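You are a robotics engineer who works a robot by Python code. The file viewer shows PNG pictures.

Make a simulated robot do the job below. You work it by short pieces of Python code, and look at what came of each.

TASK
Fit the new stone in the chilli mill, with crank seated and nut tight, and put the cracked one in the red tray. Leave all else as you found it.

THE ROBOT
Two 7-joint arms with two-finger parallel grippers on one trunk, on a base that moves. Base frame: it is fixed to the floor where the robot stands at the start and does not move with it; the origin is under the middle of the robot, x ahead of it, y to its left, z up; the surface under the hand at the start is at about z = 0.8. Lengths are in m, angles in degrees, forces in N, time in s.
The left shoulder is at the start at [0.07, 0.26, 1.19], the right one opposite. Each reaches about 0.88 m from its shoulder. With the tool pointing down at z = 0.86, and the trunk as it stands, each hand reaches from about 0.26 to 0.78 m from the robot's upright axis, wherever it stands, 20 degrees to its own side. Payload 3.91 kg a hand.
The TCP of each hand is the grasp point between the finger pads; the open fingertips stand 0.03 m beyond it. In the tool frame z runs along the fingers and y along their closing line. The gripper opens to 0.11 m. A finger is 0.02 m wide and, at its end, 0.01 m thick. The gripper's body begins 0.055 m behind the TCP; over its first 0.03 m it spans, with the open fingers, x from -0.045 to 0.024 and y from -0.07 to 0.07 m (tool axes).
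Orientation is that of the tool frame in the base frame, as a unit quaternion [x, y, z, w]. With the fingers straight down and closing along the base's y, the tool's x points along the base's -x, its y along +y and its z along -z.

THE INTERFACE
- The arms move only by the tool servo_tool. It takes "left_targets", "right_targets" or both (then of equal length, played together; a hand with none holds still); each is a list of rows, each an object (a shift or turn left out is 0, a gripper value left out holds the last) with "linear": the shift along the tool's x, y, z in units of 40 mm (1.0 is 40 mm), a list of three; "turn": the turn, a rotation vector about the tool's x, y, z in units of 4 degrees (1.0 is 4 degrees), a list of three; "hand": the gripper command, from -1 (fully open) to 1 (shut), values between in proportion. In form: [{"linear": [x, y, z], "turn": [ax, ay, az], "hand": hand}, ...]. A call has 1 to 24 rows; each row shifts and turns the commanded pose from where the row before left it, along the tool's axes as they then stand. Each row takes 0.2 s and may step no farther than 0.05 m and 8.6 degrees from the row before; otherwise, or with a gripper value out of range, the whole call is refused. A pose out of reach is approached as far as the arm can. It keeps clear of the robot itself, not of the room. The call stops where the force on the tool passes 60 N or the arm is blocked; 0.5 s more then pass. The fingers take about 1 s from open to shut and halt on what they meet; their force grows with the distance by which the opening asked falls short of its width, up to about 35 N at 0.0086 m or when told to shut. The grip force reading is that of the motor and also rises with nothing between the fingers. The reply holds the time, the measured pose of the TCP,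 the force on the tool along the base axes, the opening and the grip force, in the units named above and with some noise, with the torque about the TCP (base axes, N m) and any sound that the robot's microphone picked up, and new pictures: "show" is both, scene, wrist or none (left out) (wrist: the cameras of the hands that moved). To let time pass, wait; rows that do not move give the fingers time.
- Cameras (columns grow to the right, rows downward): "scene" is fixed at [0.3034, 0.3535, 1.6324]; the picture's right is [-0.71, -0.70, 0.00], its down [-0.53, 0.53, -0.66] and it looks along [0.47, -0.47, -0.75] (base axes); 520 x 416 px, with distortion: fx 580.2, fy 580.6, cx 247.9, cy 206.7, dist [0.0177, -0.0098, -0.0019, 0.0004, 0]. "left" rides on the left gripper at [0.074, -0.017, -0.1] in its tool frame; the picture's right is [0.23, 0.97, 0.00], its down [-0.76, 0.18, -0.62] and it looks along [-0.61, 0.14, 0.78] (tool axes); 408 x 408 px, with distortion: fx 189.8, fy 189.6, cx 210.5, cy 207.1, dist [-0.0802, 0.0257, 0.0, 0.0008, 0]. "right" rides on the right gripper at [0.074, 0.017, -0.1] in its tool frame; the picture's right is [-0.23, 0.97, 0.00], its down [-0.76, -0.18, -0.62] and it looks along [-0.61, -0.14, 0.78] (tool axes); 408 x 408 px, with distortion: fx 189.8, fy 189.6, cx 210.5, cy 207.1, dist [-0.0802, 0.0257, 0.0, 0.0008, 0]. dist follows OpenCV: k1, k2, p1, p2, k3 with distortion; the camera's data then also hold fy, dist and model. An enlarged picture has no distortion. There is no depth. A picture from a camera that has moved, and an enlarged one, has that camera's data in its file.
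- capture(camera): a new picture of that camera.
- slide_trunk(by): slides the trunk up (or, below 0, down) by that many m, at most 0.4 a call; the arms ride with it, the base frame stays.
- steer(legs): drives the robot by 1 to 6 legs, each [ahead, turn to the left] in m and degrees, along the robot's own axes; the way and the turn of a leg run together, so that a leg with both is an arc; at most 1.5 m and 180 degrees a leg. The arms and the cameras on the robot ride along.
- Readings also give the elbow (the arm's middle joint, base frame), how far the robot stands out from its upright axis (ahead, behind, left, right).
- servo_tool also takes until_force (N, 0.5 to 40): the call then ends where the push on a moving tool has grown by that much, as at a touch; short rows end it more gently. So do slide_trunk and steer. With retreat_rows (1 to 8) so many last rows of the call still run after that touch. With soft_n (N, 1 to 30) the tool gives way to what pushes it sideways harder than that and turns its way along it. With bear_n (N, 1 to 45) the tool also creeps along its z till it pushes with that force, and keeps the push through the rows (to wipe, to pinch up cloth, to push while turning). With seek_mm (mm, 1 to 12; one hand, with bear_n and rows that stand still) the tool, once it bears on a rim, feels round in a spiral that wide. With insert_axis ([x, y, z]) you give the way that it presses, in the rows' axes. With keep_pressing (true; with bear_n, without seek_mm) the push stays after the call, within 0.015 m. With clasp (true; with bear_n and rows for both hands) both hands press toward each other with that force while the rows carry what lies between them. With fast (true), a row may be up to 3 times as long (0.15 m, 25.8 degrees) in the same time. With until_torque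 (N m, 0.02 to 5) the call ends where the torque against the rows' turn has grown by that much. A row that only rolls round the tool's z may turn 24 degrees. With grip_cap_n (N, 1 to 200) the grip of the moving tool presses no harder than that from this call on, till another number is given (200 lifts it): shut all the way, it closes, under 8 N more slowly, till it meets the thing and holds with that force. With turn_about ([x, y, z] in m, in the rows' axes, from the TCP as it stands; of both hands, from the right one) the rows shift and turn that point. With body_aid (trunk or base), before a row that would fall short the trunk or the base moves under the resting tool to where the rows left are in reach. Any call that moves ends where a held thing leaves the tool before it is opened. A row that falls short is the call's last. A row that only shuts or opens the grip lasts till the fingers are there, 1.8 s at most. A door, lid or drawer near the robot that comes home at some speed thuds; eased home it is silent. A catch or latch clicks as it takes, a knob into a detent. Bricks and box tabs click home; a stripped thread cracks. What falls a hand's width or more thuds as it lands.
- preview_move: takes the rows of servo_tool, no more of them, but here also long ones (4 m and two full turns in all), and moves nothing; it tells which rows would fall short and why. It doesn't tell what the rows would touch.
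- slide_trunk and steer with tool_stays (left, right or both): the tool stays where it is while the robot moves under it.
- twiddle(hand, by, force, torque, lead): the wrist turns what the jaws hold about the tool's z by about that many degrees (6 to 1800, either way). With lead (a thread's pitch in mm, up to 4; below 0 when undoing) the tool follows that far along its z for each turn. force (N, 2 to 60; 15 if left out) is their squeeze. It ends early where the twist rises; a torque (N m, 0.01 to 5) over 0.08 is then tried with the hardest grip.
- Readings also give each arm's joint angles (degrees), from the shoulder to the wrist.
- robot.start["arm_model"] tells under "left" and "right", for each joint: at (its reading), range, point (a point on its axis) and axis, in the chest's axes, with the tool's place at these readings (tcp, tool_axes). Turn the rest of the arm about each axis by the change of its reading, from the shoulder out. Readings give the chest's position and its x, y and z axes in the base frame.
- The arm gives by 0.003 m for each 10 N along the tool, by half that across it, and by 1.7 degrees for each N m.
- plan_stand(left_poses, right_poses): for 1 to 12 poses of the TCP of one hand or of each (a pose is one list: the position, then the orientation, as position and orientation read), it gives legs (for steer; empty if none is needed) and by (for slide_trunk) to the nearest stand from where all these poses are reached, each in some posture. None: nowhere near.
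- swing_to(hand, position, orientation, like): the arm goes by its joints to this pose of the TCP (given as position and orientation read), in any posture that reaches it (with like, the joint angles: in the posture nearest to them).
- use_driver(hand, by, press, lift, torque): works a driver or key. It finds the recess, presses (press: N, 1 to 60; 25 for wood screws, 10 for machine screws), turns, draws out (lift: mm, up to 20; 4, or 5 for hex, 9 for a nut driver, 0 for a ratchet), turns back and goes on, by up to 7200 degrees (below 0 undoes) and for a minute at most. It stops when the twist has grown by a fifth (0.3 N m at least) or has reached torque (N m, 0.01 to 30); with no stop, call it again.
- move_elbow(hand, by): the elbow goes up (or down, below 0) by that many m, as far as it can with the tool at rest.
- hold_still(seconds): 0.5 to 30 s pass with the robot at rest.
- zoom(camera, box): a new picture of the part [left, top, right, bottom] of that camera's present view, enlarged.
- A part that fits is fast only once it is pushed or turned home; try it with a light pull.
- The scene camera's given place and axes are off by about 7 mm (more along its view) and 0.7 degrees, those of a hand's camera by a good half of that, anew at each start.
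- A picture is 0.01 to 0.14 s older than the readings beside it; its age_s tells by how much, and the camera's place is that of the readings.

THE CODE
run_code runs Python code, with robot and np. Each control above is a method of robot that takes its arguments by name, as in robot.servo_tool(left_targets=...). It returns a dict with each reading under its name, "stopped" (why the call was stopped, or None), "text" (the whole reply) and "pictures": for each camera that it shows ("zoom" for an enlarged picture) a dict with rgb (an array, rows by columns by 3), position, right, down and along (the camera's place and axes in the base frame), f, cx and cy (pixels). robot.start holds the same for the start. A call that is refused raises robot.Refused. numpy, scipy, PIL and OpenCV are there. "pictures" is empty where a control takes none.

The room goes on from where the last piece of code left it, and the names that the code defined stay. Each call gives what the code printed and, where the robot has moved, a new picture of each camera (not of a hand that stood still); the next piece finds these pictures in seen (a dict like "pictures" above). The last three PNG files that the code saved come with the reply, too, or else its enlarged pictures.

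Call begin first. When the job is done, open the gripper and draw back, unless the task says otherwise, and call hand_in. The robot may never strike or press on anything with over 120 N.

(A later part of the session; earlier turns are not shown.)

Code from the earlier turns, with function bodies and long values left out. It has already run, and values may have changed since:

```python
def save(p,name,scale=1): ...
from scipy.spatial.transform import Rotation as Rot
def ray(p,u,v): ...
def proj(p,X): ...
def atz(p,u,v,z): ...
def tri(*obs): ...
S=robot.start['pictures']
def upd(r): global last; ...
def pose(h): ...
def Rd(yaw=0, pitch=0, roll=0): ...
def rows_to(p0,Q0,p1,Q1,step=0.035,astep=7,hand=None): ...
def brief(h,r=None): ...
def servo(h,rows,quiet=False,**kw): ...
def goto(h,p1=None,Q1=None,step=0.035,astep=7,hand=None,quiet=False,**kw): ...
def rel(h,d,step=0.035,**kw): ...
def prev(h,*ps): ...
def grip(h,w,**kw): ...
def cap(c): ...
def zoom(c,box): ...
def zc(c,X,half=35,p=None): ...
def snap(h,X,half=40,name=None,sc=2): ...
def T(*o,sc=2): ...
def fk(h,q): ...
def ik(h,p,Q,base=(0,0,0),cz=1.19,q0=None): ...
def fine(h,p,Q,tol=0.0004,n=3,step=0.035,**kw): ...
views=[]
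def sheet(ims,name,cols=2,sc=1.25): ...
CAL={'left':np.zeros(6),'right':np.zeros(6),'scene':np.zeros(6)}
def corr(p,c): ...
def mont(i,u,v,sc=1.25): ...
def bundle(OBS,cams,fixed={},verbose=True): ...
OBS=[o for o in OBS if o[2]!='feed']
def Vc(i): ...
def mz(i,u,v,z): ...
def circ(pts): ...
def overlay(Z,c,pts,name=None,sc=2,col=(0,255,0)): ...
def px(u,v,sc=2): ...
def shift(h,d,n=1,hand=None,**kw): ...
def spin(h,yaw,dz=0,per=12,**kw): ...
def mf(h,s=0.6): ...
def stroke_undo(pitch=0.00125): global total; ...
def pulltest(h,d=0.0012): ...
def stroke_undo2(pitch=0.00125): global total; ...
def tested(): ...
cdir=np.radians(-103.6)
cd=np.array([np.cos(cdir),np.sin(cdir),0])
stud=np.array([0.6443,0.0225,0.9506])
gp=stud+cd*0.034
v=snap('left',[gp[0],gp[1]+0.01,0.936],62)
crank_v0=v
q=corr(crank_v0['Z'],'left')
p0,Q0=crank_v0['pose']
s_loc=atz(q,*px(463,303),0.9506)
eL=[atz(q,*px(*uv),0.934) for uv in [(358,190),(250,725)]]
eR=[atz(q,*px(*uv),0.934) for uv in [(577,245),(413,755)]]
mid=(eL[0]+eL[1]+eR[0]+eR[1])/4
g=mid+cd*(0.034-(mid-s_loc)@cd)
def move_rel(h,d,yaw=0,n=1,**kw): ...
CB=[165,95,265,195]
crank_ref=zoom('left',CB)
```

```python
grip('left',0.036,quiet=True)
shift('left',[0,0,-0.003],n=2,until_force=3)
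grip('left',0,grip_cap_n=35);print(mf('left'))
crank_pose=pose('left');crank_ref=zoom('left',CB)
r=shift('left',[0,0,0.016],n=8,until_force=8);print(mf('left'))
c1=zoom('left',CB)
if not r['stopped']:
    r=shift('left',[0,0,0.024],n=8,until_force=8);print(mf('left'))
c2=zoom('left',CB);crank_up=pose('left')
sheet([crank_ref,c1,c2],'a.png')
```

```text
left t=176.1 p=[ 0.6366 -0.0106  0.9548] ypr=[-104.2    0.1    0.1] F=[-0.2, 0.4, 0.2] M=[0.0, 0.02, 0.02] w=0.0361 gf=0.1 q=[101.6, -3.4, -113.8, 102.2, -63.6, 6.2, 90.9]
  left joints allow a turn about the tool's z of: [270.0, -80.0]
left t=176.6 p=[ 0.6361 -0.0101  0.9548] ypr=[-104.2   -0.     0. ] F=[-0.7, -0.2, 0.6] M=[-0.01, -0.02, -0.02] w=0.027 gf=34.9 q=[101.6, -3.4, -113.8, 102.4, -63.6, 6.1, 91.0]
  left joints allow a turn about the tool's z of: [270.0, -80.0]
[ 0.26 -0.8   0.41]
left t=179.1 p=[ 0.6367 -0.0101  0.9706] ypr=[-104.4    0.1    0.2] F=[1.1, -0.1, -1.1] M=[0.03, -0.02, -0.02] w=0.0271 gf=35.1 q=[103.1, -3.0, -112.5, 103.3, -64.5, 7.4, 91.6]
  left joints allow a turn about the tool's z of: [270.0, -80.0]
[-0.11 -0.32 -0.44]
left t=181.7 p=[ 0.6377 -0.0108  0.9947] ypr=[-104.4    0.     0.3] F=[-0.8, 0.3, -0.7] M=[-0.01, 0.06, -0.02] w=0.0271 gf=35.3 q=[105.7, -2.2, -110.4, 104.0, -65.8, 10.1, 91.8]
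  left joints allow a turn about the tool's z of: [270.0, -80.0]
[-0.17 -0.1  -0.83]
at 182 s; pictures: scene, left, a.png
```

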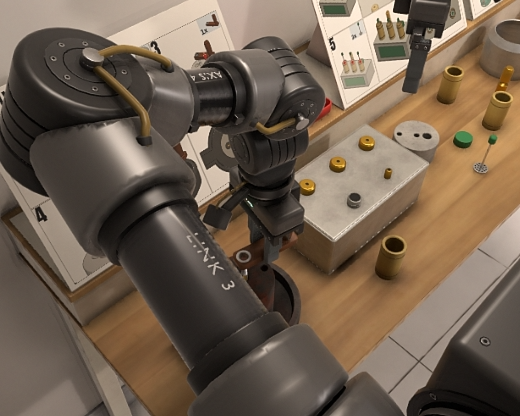

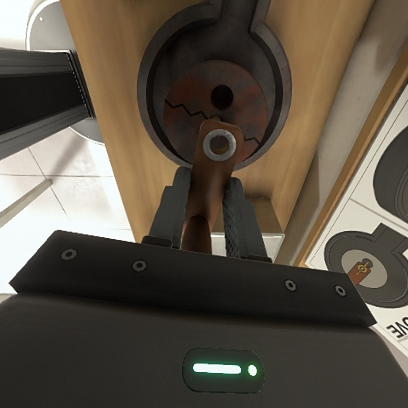

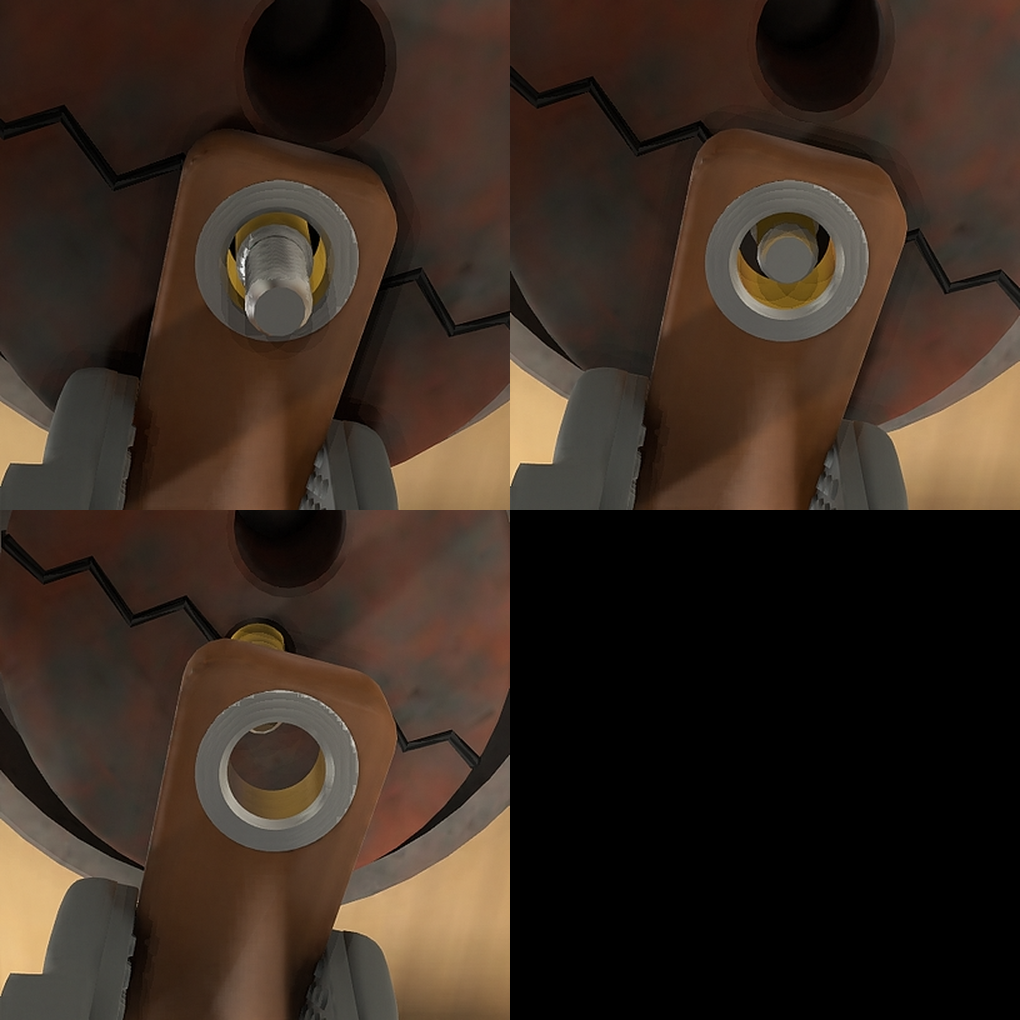

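```python
shift('left',[0,0,0.05],n=3,quiet=True)
goto('left',[0.62,0.12,1.05],Rd(-90),quiet=True)
goto('left',[0.60,0.27,1.05],Rd(-40))
v=snap('left',[0.644,0.022,0.91],45,'a.png');old_v=v
z=zoom('scene',[200,230,290,340]);save(z,'b.png',1.5);old_scene=z
```

```text
left t=186.8 p=[0.6005 0.2723 1.0496] ypr=[-39.6   0.1  -0.2] F=[0.2, 0.9, -1.7] M=[-0.02, -0.01, 0.02] w=0.0271 gf=34.7 q=[117.1, 42.8, -115.1, 134.6, -71.9, 9.8, 139.9]
  left joints allow a turn about the tool's z of: [310.0, -30.0]
at 187 s; pictures: scene, left, a.png, b.png
```

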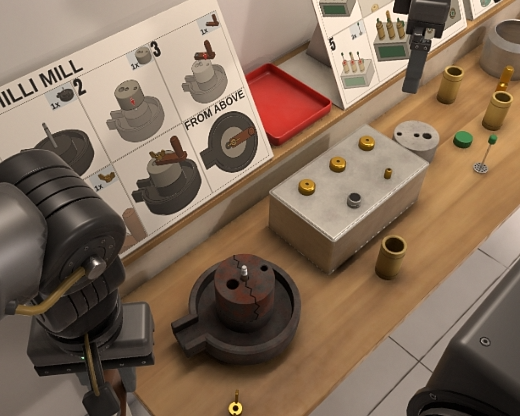

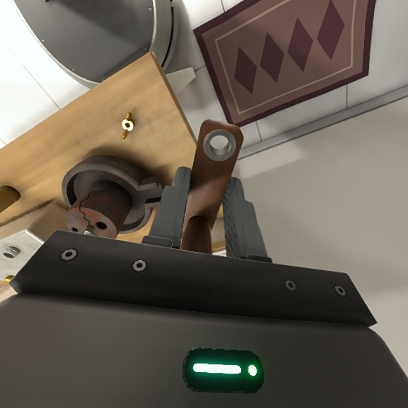

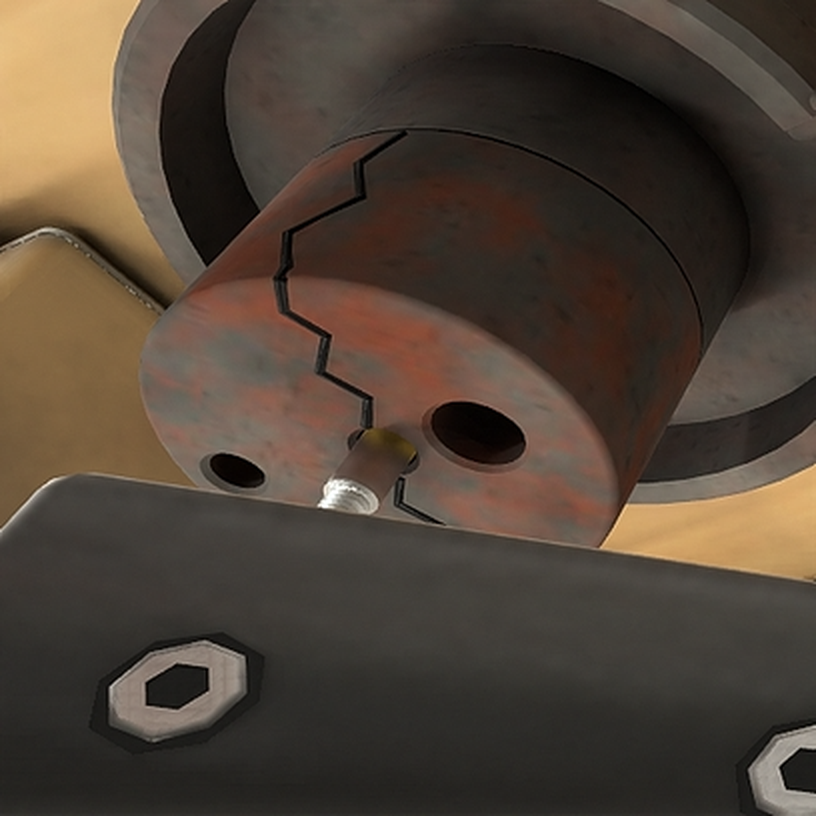

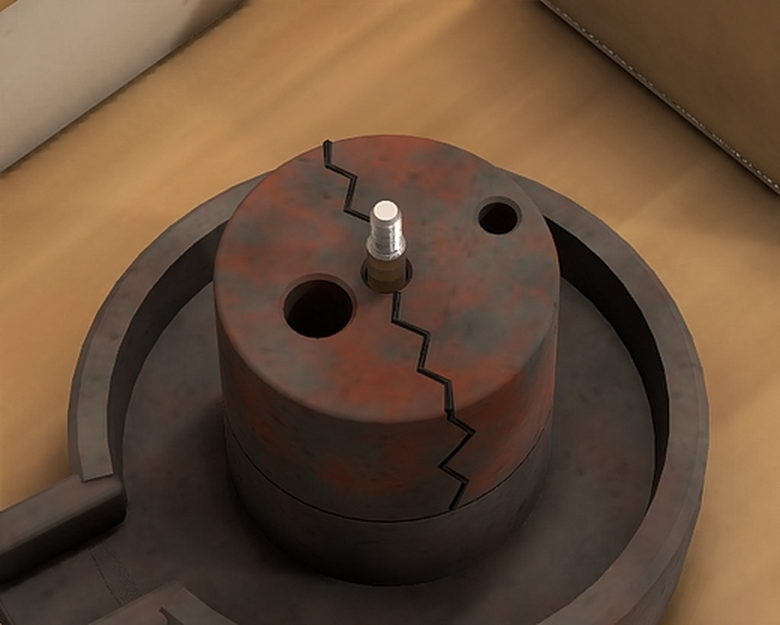

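```python
RT0=cap('right')
rv=[]
goto('right',[0.62,-0.25,1.12],Rd(90),quiet=True)
for p,Q in [([0.644,0.0,1.08],Rd(90)),([0.644,0.022,1.02],Rd(160)),([0.644,0.022,1.05],Rd(230)),([0.644,0.022,1.01],Rd(305))]:
    goto('right',p,Q)
    rv.append(snap('right',[0.644,0.022,0.93],52))
sheet([v['Z'] for v in rv],'a.png')
```

```text
right t=192.3 p=[0.6455 0.0001 1.0802] ypr=[90.  -0.1 -0.1] F=[-0.1, -0.4, 0.4] M=[0.01, -0.01, 0.01] w=0.11 gf=0.1 q=[119.8, -1.9, -112.2, 104.2, -60.3, 23.3, 106.0]
  right joints allow a turn about the tool's z of: [70.0, -270.0]
right t=195.5 p=[0.6433 0.0228 1.0212] ypr=[160.2   0.3  -0.2] F=[-0.1, -0.7, 0.1] M=[0.0, 0.01, -0.02] w=0.11 gf=0.1 q=[118.2, -9.2, -122.6, 101.9, -48.1, 20.4, 39.8]
  right joints allow a turn about the tool's z of: [140.0, -140.0]
right t=198.3 p=[0.645  0.0236 1.0491] ypr=[-130.     0.4   -0. ] F=[0.2, 0.7, 0.1] M=[-0.01, -0.01, -0.01] w=0.11 gf=0.0 q=[123.4, -9.7, -124.0, 102.2, -45.0, 24.8, -28.9]
  right joints allow a turn about the tool's z of: [210.0, -120.0]
right t=201.5 p=[0.6427 0.0208 1.0094] ypr=[-54.8  -0.1   0.2] F=[-0.4, 0.1, -0.9] M=[-0.04, -0.05, 0.0] w=0.11 gf=0.1 q=[117.5, -9.4, -124.0, 102.5, -46.9, 18.6, -104.9]
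  right joints allow a turn about the tool's z of: [280.0, -70.0]
at 202 s; pictures: scene, right, a.png
```

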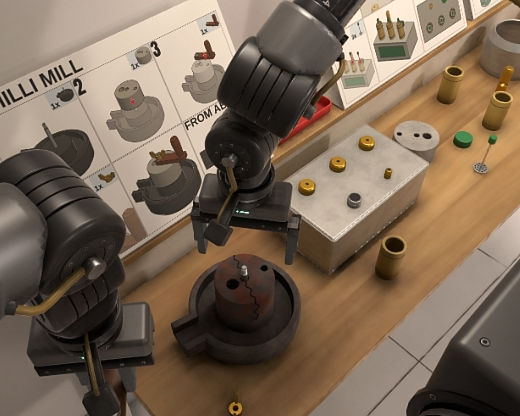

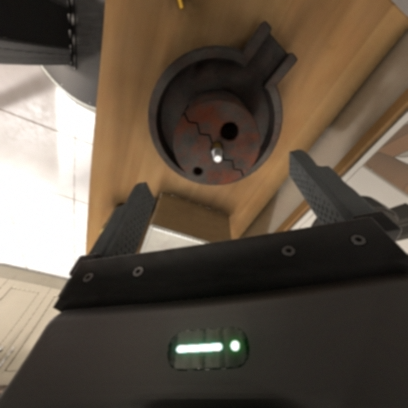

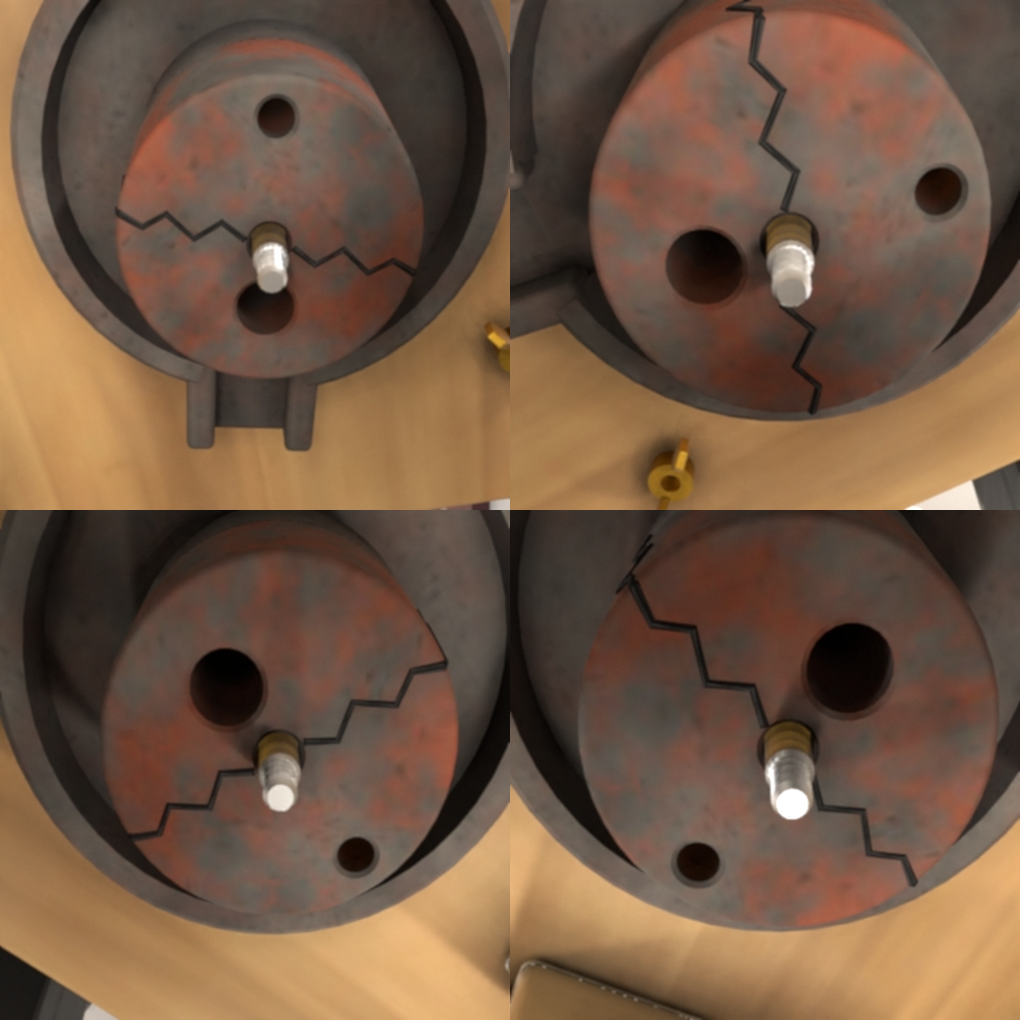

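```python
obsR={'stud':{0:(272,280),1:(791,290),2:(280,796),3:(792,803)},
'A':{0:(344,250),1:(797,365),2:(212,805),3:(707,683)},
'B':{0:(369,272),1:(818,387),2:(168,806),3:(694,630)},
'C':{0:(393,261),2:(160,832),3:(652,624)},
'D':{0:(195,237),1:(764,141),2:(352,703),3:(864,812)},
'E':{0:(167,214),1:(783,91),2:(397,704),3:(869,853)},
'F':{0:(142,226),1:(753,61),2:(411,671),3:(904,857)},
'peg':{0:(277,117),1:(941,190),2:(357,858),3:(696,865)}}
OBSR=[('right',rv[i]['Z'],n,*mont(i,*uv)) for n,d in obsR.items() for i,uv in d.items()]
OBS=[o for o in OBS if not(o[2]=='C' and o[1] is views[7]['Z'])]
C_,PT,r=bundle(OBS+OBSR,['left','right']);CAL.update(C_)
for i,v in enumerate(rv):
    rr=np.array([x for o,x in zip(OBS+OBSR,r) if o[1] is v['Z']]);print(i,rr.mean(0),rr.std(0))
q=corr(rv[3]['Z'],'right')
print('stone',circ([atz(q,*mont(3,*uv),0.920) for uv in [(581,720),(998,710),(790,926),(660,872),(940,850),(610,620)]]))
print('pegvec',PT['peg']-PT['stud'])
# seam height from the scene zoom, relative
def pxs(u,v,s=1.5): return (u+.5)/s-.5,(v+.5)/s-.5
print(proj(old_scene,PT['stud']),pxs(386,210),proj(old_scene,PT['peg']),pxs(498,216))
c=PT['stud'][:2];cam=old_scene['position'];d=(cam[:2]-c);d/=np.linalg.norm(d)
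for z in (0.921,0.88,0.87,0.86,0.83): print(z,(proj(old_scene,[*(c+d*0.045),z])+.5)*1.5)
print((proj(old_scene,PT['stud'])+.5)*1.5)
```

```text
left [ 1.7889 -0.7057 -0.3045] [ 0.0782  0.229  -0.3298]
right [-6.7103  2.4278 -1.8791] [ 0.068   0.4847 -0.1947]
A [0.6233 0.0287 0.9235]
B [0.6169 0.0371 0.9222]
C [0.6092 0.035  0.9229]
D [0.6656 0.0151 0.9222]
E [0.6716 0.0065 0.9227]
F [0.6795 0.0085 0.9226]
peg [ 0.6357 -0.0123  0.9221]
stud [0.6443 0.0216 0.9499]
w1 [0.6391 0.0032 0.959 ]
w2 [0.6494 0.0414 0.9596]
rms mm 1.1487802848845883 max 8.189805878616285
0 [0.3115 0.2986] [0.2312 0.2695]
1 [-0.3816 -1.8512] [2.5882 3.1629]
2 [-0.5728 -0.6386] [0.3902 0.264 ]
3 [0.1071 0.2626] [0.2739 0.1654]
stone (array([0.6445, 0.0223]), np.float64(0.044861516015601136), array([ 0.5,  0.2,  1.4, -1.4, -0.7, -0. ]))
pegvec [-0.0086 -0.0339 -0.0279]
[248.8571 162.2501] (257.1666666666667, 139.83333333333334) [326.4665 165.1504] (331.8333333333333, 143.83333333333334)
0.921 [376.8821 461.163 ]
0.88 [377.9822 545.0465]
0.87 [378.2386 564.5921]
0.86 [378.4905 583.7982]
0.83 [379.2205 639.4664]
[374.0357 244.1251]
at 202 s; pictures: none, as the robot has not moved
```

```python
obsR['A'][1]=(813,329);obsR['B'][1]=(797,365);obsR['C'][1]=(818,387)
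OBSR=[('right',rv[i]['Z'],n,*mont(i,*uv)) for n,d in obsR.items() for i,uv in d.items()]
C_,PT,r=bundle(OBS+OBSR,['left','right']);CAL.update(C_)
for i,v in enumerate(rv):
    rr=np.array([x for o,x in zip(OBS+OBSR,r) if o[1] is v['Z']]);print(i,rr.mean(0),rr.std(0))
goto('right',[0.644,0.0,1.08],Rd(200),quiet=True)
goto('right',[0.66,-0.15,1.10],Rd(90),quiet=True)
goto('right',[0.72,-0.27,1.10],Rd(0))
t1=snap('right',[0.86,-0.32,0.90],100)
goto('right',[0.76,-0.36,1.10],Rd(0,15))
t2=snap('right',[0.86,-0.32,0.90],100)
save(t1['P'],'a.png',2.5);save(t2['P'],'b.png',2.5)
```

```text
left [ 1.9015 -0.5565 -0.3852] [ 0.1135  0.2009 -0.3302]
right [-6.7189  3.1283 -2.4355] [ 0.1913  0.4618 -0.1717]
A [0.6232 0.0283 0.9226]
B [0.6169 0.037  0.9216]
C [0.6091 0.035  0.9228]
D [0.6656 0.0151 0.9222]
E [0.6716 0.0064 0.9226]
F [0.6796 0.0085 0.9225]
peg [ 0.6357 -0.0124  0.922 ]
stud [0.6443 0.0216 0.95  ]
w1 [0.6391 0.0031 0.959 ]
w2 [0.6494 0.0414 0.9596]
rms mm 0.756331955981854 max 5.4793472332123825
0 [0.3208 0.2317] [0.2422 0.2403]
1 [-0.0783  0.0285] [0.2817 0.1108]
2 [-0.4508 -0.6155] [0.3034 0.2757]
3 [0.1291 0.1948] [0.2864 0.1919]
right t=212.3 p=[ 0.7219 -0.2681  1.0972] ypr=[ 0.1 -0.5  0. ] F=[0.7, 0.0, -0.6] M=[-0.02, -0.02, 0.02] w=0.11 gf=0.1 q=[119.0, 32.4, -117.0, 103.5, -74.1, 21.3, 157.5]
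  right joints allow a turn about the tool's z of: [10.0, -330.0]
right t=214.0 p=[ 0.7592 -0.3614  1.1019] ypr=[-0.1 15.2 -0.1] F=[-0.2, -0.6, 0.5] M=[0.03, 0.06, -0.02] w=0.11 gf=0.0 q=[122.1, 45.3, -121.6, 104.7, -68.3, 6.8, 146.9]
  right joints allow a turn about the tool's z of: [20.0, -320.0]
at 214 s; pictures: scene, right, a.png, b.png
```

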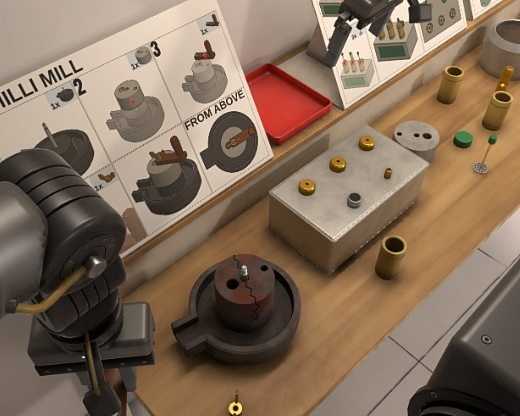

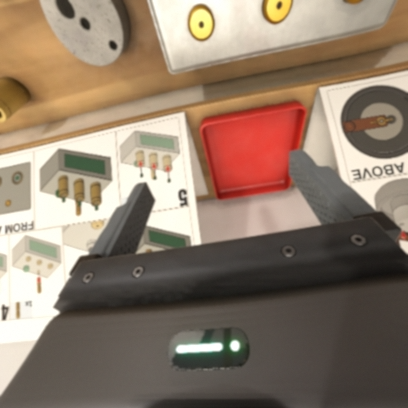

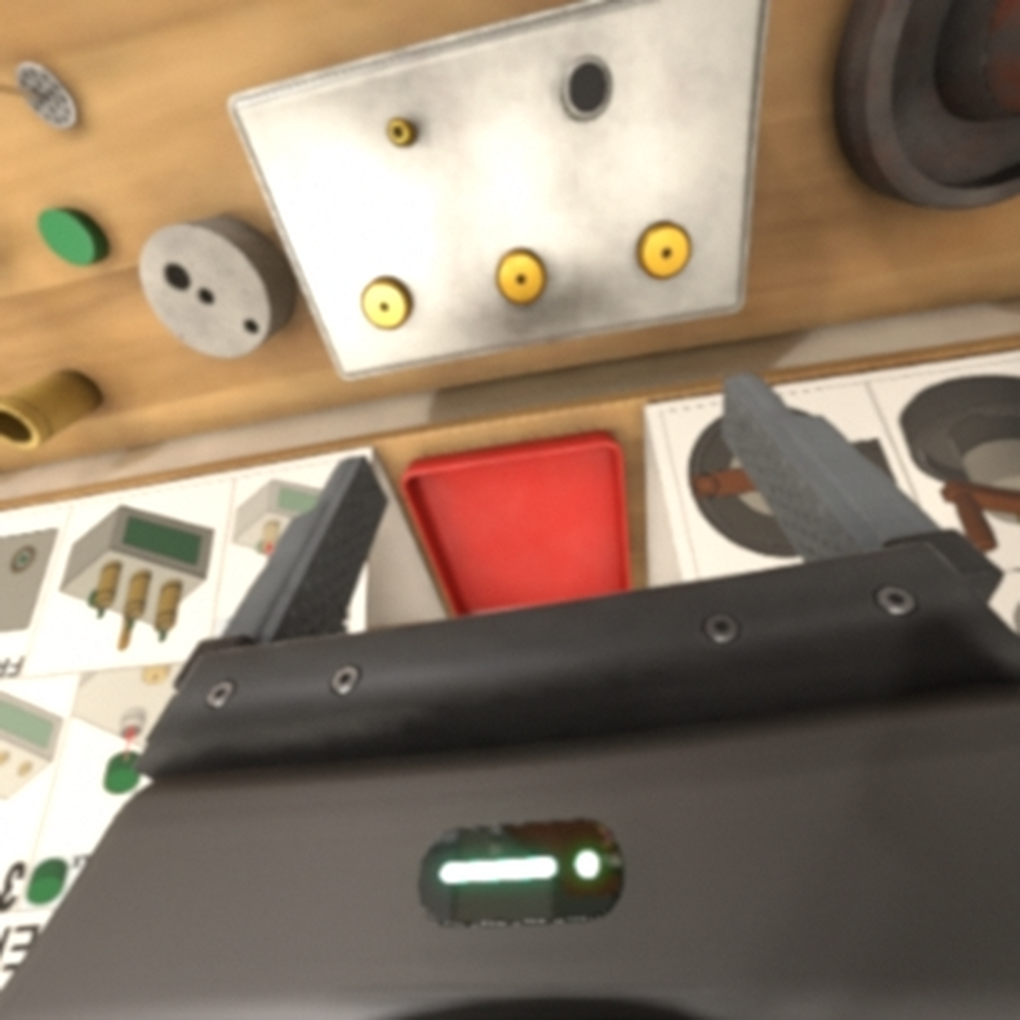

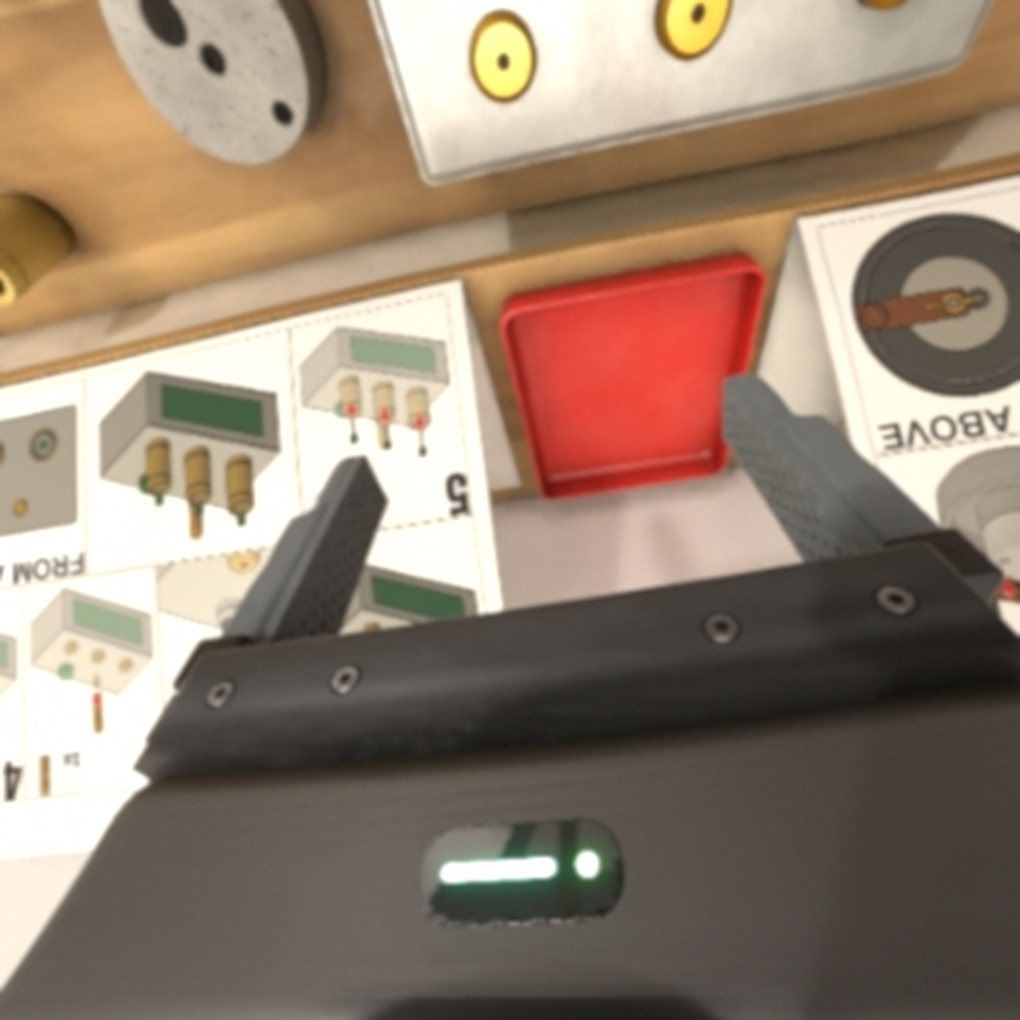

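```python
P1=corr(t1['P'],'right');P2=corr(t2['P'],'right');Sc=S['scene']
def T2(a,b,c=None):
    o=[(P1,*px(*a,2.5)),(P2,*px(*b,2.5))]
    if c: o.append((Sc,*px(*c,2)))
    return tri(*o)
print('tray fl',T2((620,445),(762,265)));print('tray fr',T2((404,477),(503,310)))
print('sheet1 corner',T2((645,404),(799,216)));print('sheet2 corner',T2((371,448),(461,282)))
for n,a,b in [('feed',(177,276),(167,18)),('ctr',(206,296),(213,59)),('peg',(251,326),(283,113)),('knob',(384,306),(503,62)),('boxc',(343,378),(430,183))]: print(n,T2(a,b))
for z in (0.925,):
    print([atz(P2,*px(*uv,2.5),z) for uv in [(762,265),(503,310),(546,499),(728,472)]])
    print([atz(Sc,*px(*uv,2),z) for uv in [(556,278),(664,208),(536,127)]])
print('wall foot',atz(P2,*px(497,503,2.5),0.905))
# sheet edges
for nm,P,uvs,y in [('s1',P2,[(799,216),(850,450)],-0.212),('s2',P2,[(461,282),(503,605)],-0.40),('s1s',Sc,[(548*1.25,318*1.25),(432*1.25,0)],-0.212)]:
    for uv in uvs:
        o,d=ray(P,*px(*uv,2.5));print(nm,o+d*(y-o[1])/d[1])
```

```text
tray fl (array([ 0.8144, -0.2294,  0.9196]), [1.9, 1.9])
tray fr (array([ 0.8044, -0.3799,  0.9239]), [2.0, 2.0])
sheet1 corner (array([ 0.7944, -0.2087,  0.9095]), [0.5, 0.5])
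sheet2 corner (array([ 0.787 , -0.401 ,  0.9087]), [0.1, 0.1])
feed (array([ 0.6546, -0.5062,  0.8535]), [0.1, 0.1])
ctr (array([ 0.6712, -0.4984,  0.847 ]), [0.5, 0.5])
peg (array([ 0.6982, -0.4765,  0.8486]), [0.3, 0.3])
knob (array([ 0.6973, -0.3527,  0.9149]), [0.2, 0.2])
boxc (array([ 0.7362, -0.4012,  0.9019]), [0.1, 0.1])
[array([ 0.8091, -0.2324,  0.925 ]), array([ 0.8016, -0.3798,  0.925 ]), array([ 0.9792, -0.3875,  0.925 ]), array([ 0.9877, -0.2314,  0.925 ])]
[array([ 0.8192, -0.2432,  0.925 ]), array([ 0.8133, -0.3893,  0.925 ]), array([ 0.9916, -0.3986,  0.925 ])]
wall foot [ 0.9964 -0.4356  0.905 ]
s1 [ 0.7909 -0.212   0.9155]
s1 [ 0.8663 -0.212   1.0212]
s2 [ 0.7847 -0.4     0.914 ]
s2 [ 0.8603 -0.4     1.0808]
s1s [ 0.7993 -0.212   0.9099]
s1s [ 0.9355 -0.212   1.1616]
at 214 s; pictures: none, as the robot has not moved
```

```python
prev('right',([0.80,-0.305,1.06],Rd(0)),([0.868,-0.305,1.02],Rd(0)),([0.868,-0.305,0.945],Rd(0)))
stud=PT['stud'].copy()
goto('right',[0.68,-0.2,1.10],Rd(60),quiet=True)
goto('right',[0.644,0.0216,1.06],Rd(160),quiet=True)
goto('right',[0.644,0.0216,0.985],Rd(160),step=0.02)
v=snap('right',[0.644,0.022,0.935],40)
overlay(v['Z'],'right',[stud,PT['peg']],'a.png')
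```

```text
every row is in reach
right t=221.6 p=[0.6426 0.0254 0.9857] ypr=[160.1   0.2   0. ] F=[-0.2, -0.3, 0.6] M=[-0.05, -0.03, 0.01] w=0.11 gf=0.1 q=[111.2, -9.1, -120.6, 99.9, -53.3, 15.4, 37.5]
  right joints allow a turn about the tool's z of: [140.0, -160.0]
at 222 s; pictures: scene, right, a.png
```

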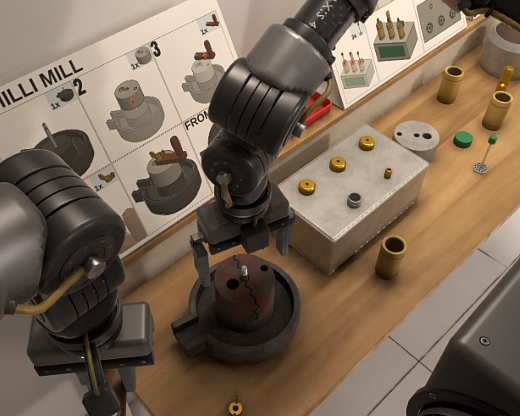

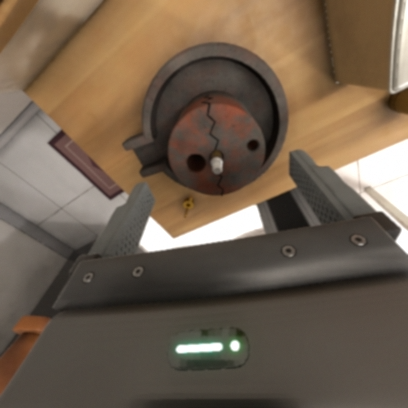

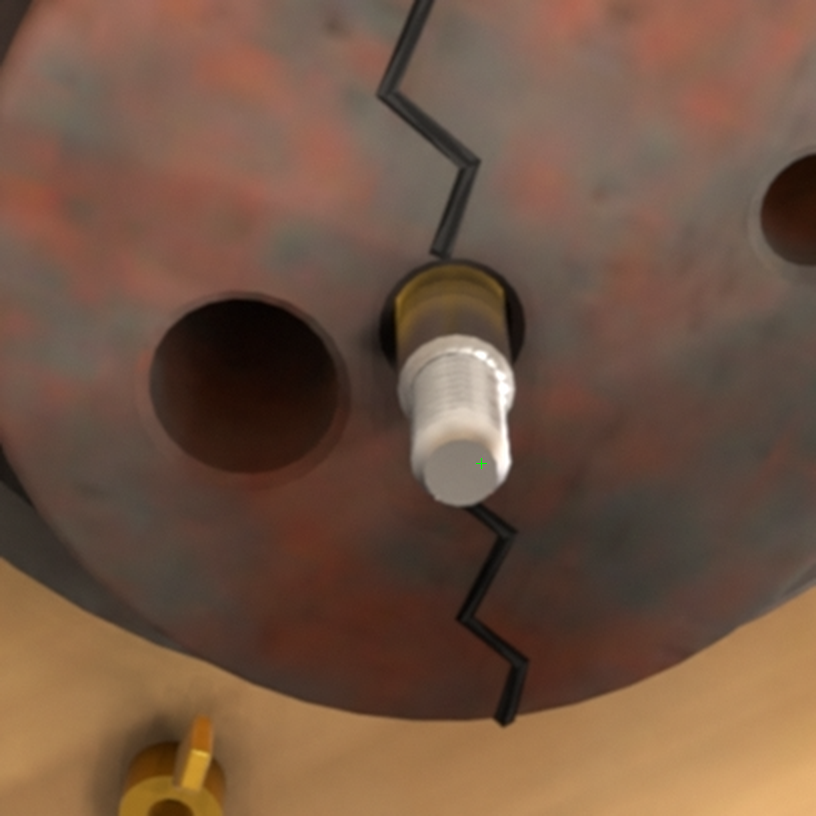

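```python
q=corr(v['Z'],'right');p0=v['pose'][0]
s_loc=atz(q,*px(460,472),0.950);print(s_loc,p0)
shift('right',[s_loc[0]-p0[0],s_loc[1]-p0[1],0],quiet=True)
shift('right',[0,0,0.914-p0[2]],n=10,until_force=5)
grip('right',0,grip_cap_n=200);print(mf('right'))
SB=[140,150,280,290]
stone_ref=zoom('right',SB);save(stone_ref,'a.png',2);stone_pose=pose('right')
```

```text
[0.6445 0.0235 0.95  ] [0.6429 0.0255 0.9858]
right t=226.0 p=[0.6457 0.0223 0.9143] ypr=[160.1   0.2   0. ] F=[0.1, 0.0, 0.3] M=[0.0, -0.02, -0.03] w=0.11 gf=0.1 q=[101.5, -10.3, -124.4, 95.2, -52.8, 8.4, 33.9]
  right joints allow a turn about the tool's z of: [150.0, -220.0]
right t=227.1 p=[0.6458 0.0226 0.9142] ypr=[160.1   0.2   0. ] F=[1.9, -0.1, -0.5] M=[0.25, 0.06, -0.01] w=0.0892 gf=34.5 q=[101.5, -10.3, -124.3, 95.2, -52.9, 8.4, 34.0]
  right joints allow a turn about the tool's z of: [150.0, -220.0]
[1.42 1.41 0.56]
at 228 s; pictures: scene, right, a.png
```

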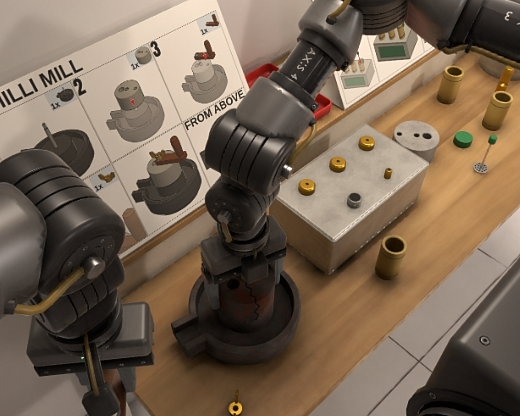

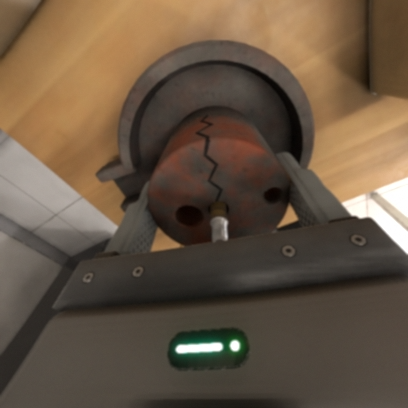

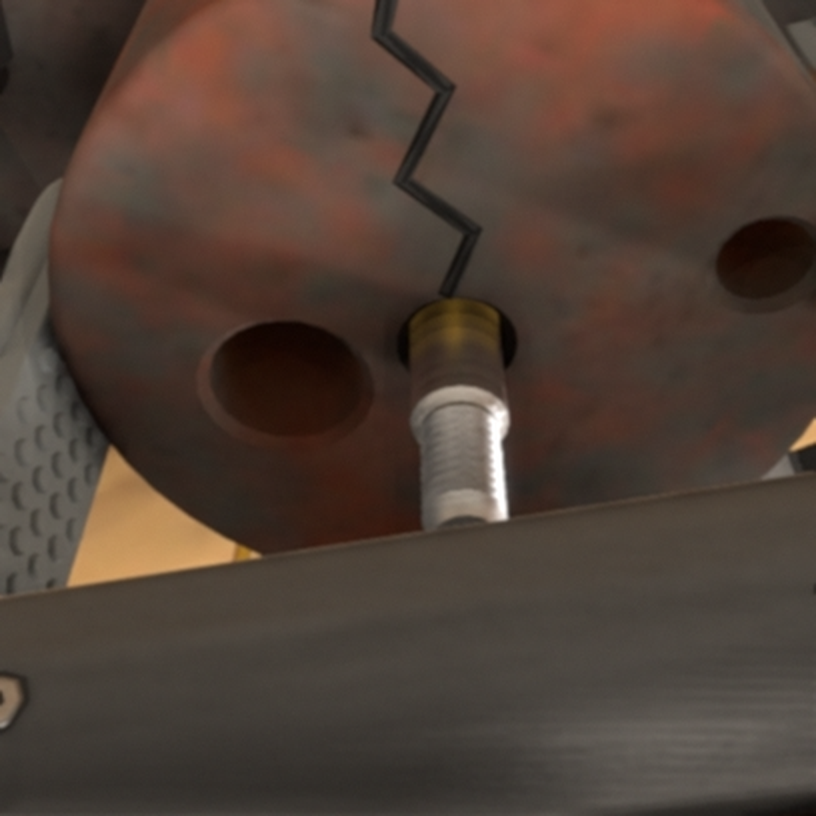

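```python
r=shift('right',[0,0,0.012],n=6,until_force=22);print(mf('right'))
if not r['stopped']:
    r=shift('right',[0,0,0.04],n=10,until_force=10);print(mf('right'))
if not r['stopped']:
    r=shift('right',[0,0,0.035],n=10,until_force=10);print(mf('right'))
up_ref=cap('right');up_pose=pose('right');up_refz=zoom('right',[120,20,320,220])
up_scene=zoom('scene',[190,200,310,340])
sheet([up_refz,zoom('right',SB)],'a.png');save(up_scene,'b.png',1.5)
```

```text
right t=229.4 p=[0.645  0.0221 0.9242] ypr=[160.1   0.2   0. ] F=[1.4, 0.7, -8.6] M=[0.03, -0.02, -0.03] w=0.0892 gf=34.5 q=[102.6, -9.9, -123.4, 96.2, -53.5, 8.9, 34.5]
  right joints allow a turn about the tool's z of: [140.0, -160.0]
[ 1.47  0.53 -8.31]
right t=232.5 p=[0.6444 0.0222 0.9677] ypr=[160.1   0.2   0. ] F=[0.6, 0.7, -8.0] M=[0.0, -0.01, 0.0] w=0.0892 gf=34.7 q=[107.3, -8.4, -119.7, 98.7, -55.7, 12.6, 35.5]
  right joints allow a turn about the tool's z of: [140.0, -180.0]
[ 0.1   0.69 -7.94]
right t=236.4 p=[0.6434 0.0212 1.0003] ypr=[160.1   0.2   0. ] F=[-0.3, -0.3, -8.3] M=[0.01, -0.01, 0.01] w=0.0892 gf=35.1 q=[110.9, -7.2, -116.9, 100.3, -57.5, 15.6, 36.3]
  right joints allow a turn about the tool's z of: [140.0, -200.0]
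[-0.1   0.17 -7.7 ]
at 237 s; pictures: scene, right, a.png, b.png
```

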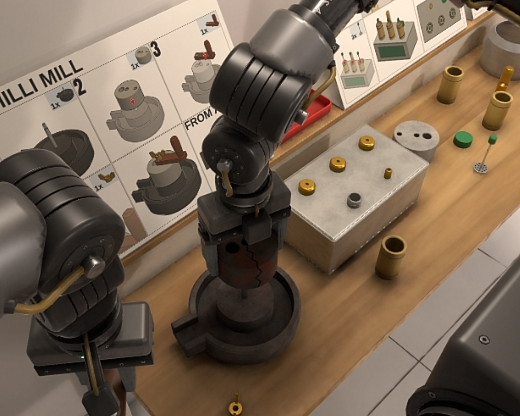

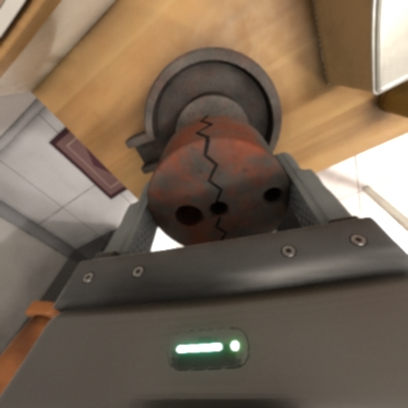

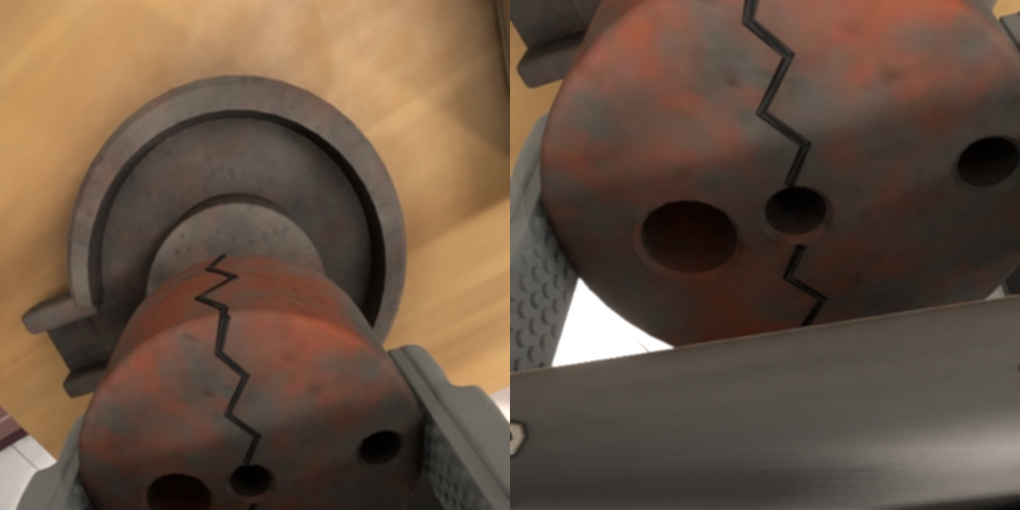

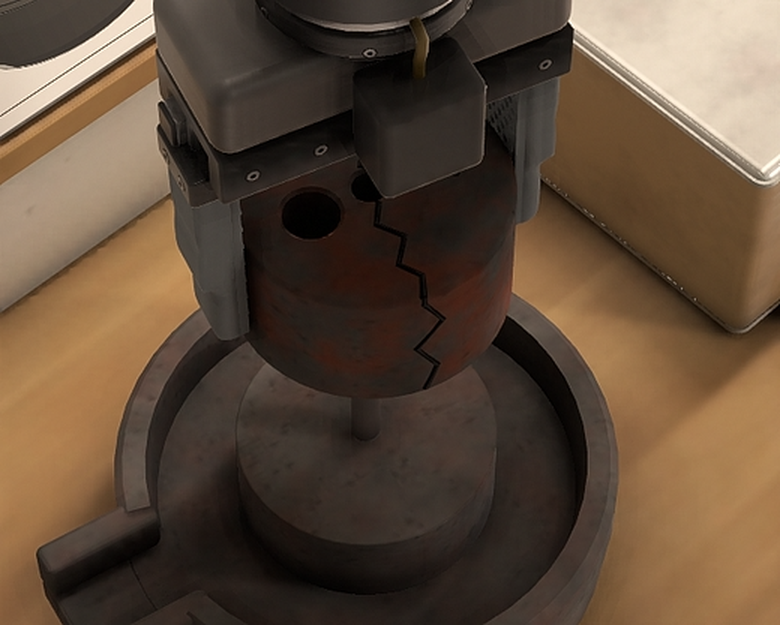

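```python
shift('right',[0,0,0.05],n=3,quiet=True)
goto('right',[0.68,-0.2,1.06],Rd(60),step=0.025,astep=6,quiet=True)
goto('right',[0.73,-0.305,1.04],Rd(-2),step=0.025,astep=6,quiet=True)
goto('right',[0.80,-0.305,1.005],Rd(-2),step=0.02)
save(zoom('scene',[220,0,400,160]),'a.png',1.5);save(cap('right'),'b.png',2)
```

```text
right t=246.5 p=[ 0.8021 -0.3056  1.0049] ypr=[-2.4 -0.   0. ] F=[-0.7, 0.6, -7.5] M=[-0.03, 0.02, 0.01] w=0.0892 gf=34.6 q=[105.5, 28.9, -119.9, 79.7, -70.3, 17.1, 142.1]
  right joints allow a turn about the tool's z of: [30.0, -320.0]
at 246 s; pictures: scene, right, a.png, b.png
```

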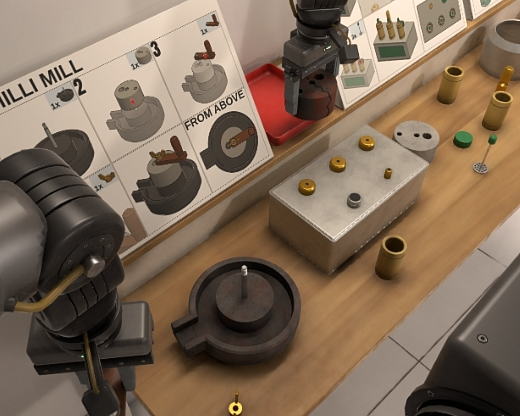

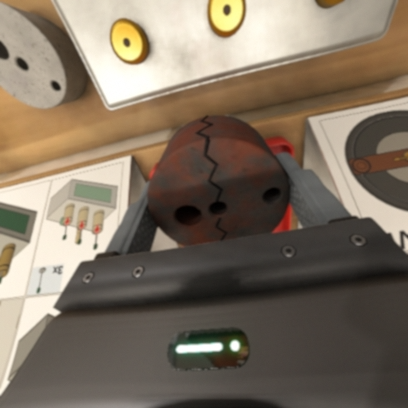

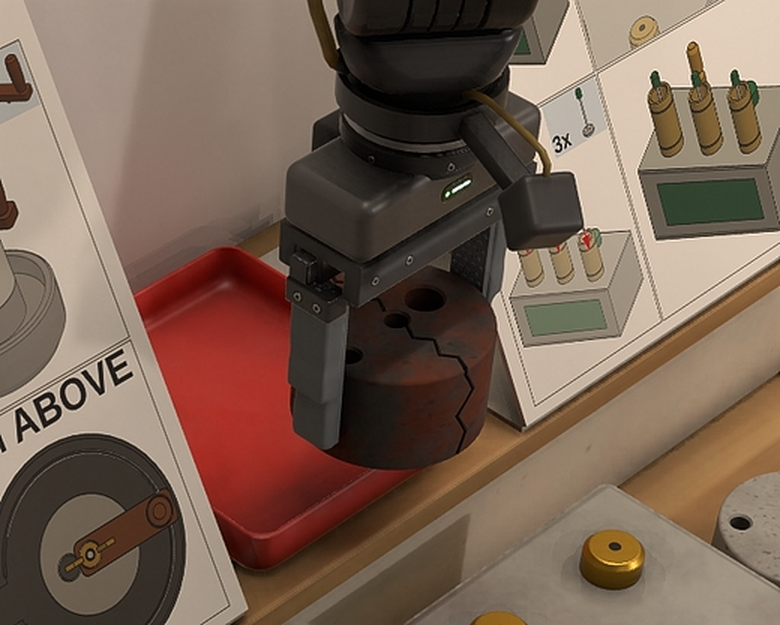

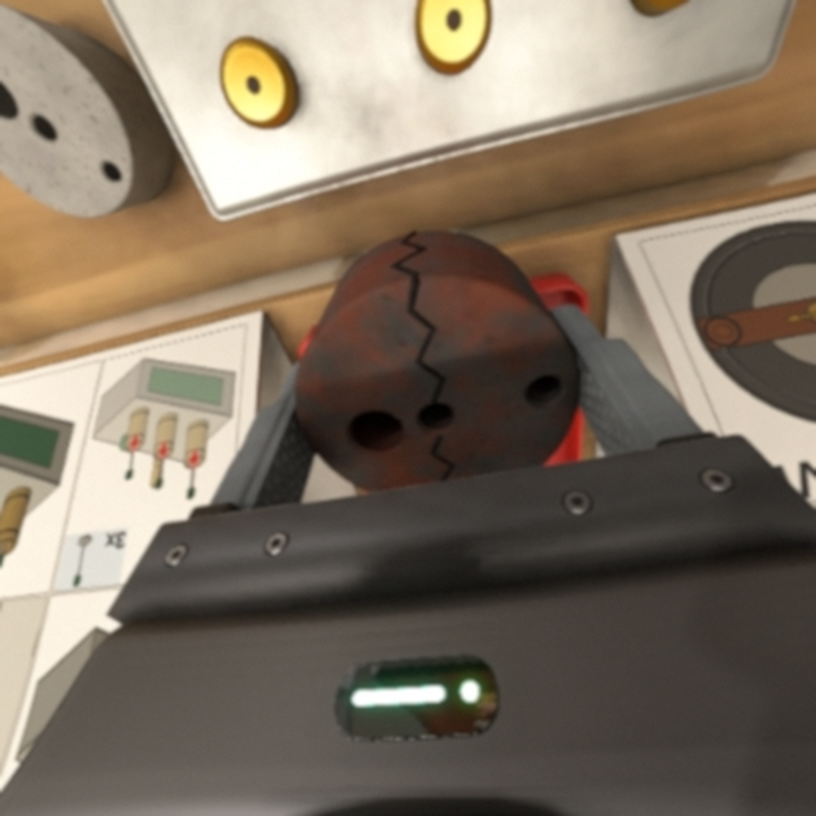

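```python
r=goto('right',[0.872,-0.306,0.992],Rd(-2),step=0.01,until_force=4)
save(zoom('scene',[220,0,400,160]),'a.png',1.5);P3=cap('right');save(P3,'b.png',2)
```

```text
right t=249.9 p=[ 0.8703 -0.3065  0.992 ] ypr=[-1.9 -0.1 -0.2] F=[-0.1, -0.5, -6.6] M=[0.01, -0.01, -0.02] w=0.0892 gf=35.1 q=[100.5, 16.2, -126.5, 50.3, -69.7, 28.6, 127.4]
  right joints allow a turn about the tool's z of: [50.0, -310.0]
at 250 s; pictures: scene, right, a.png, b.png
```

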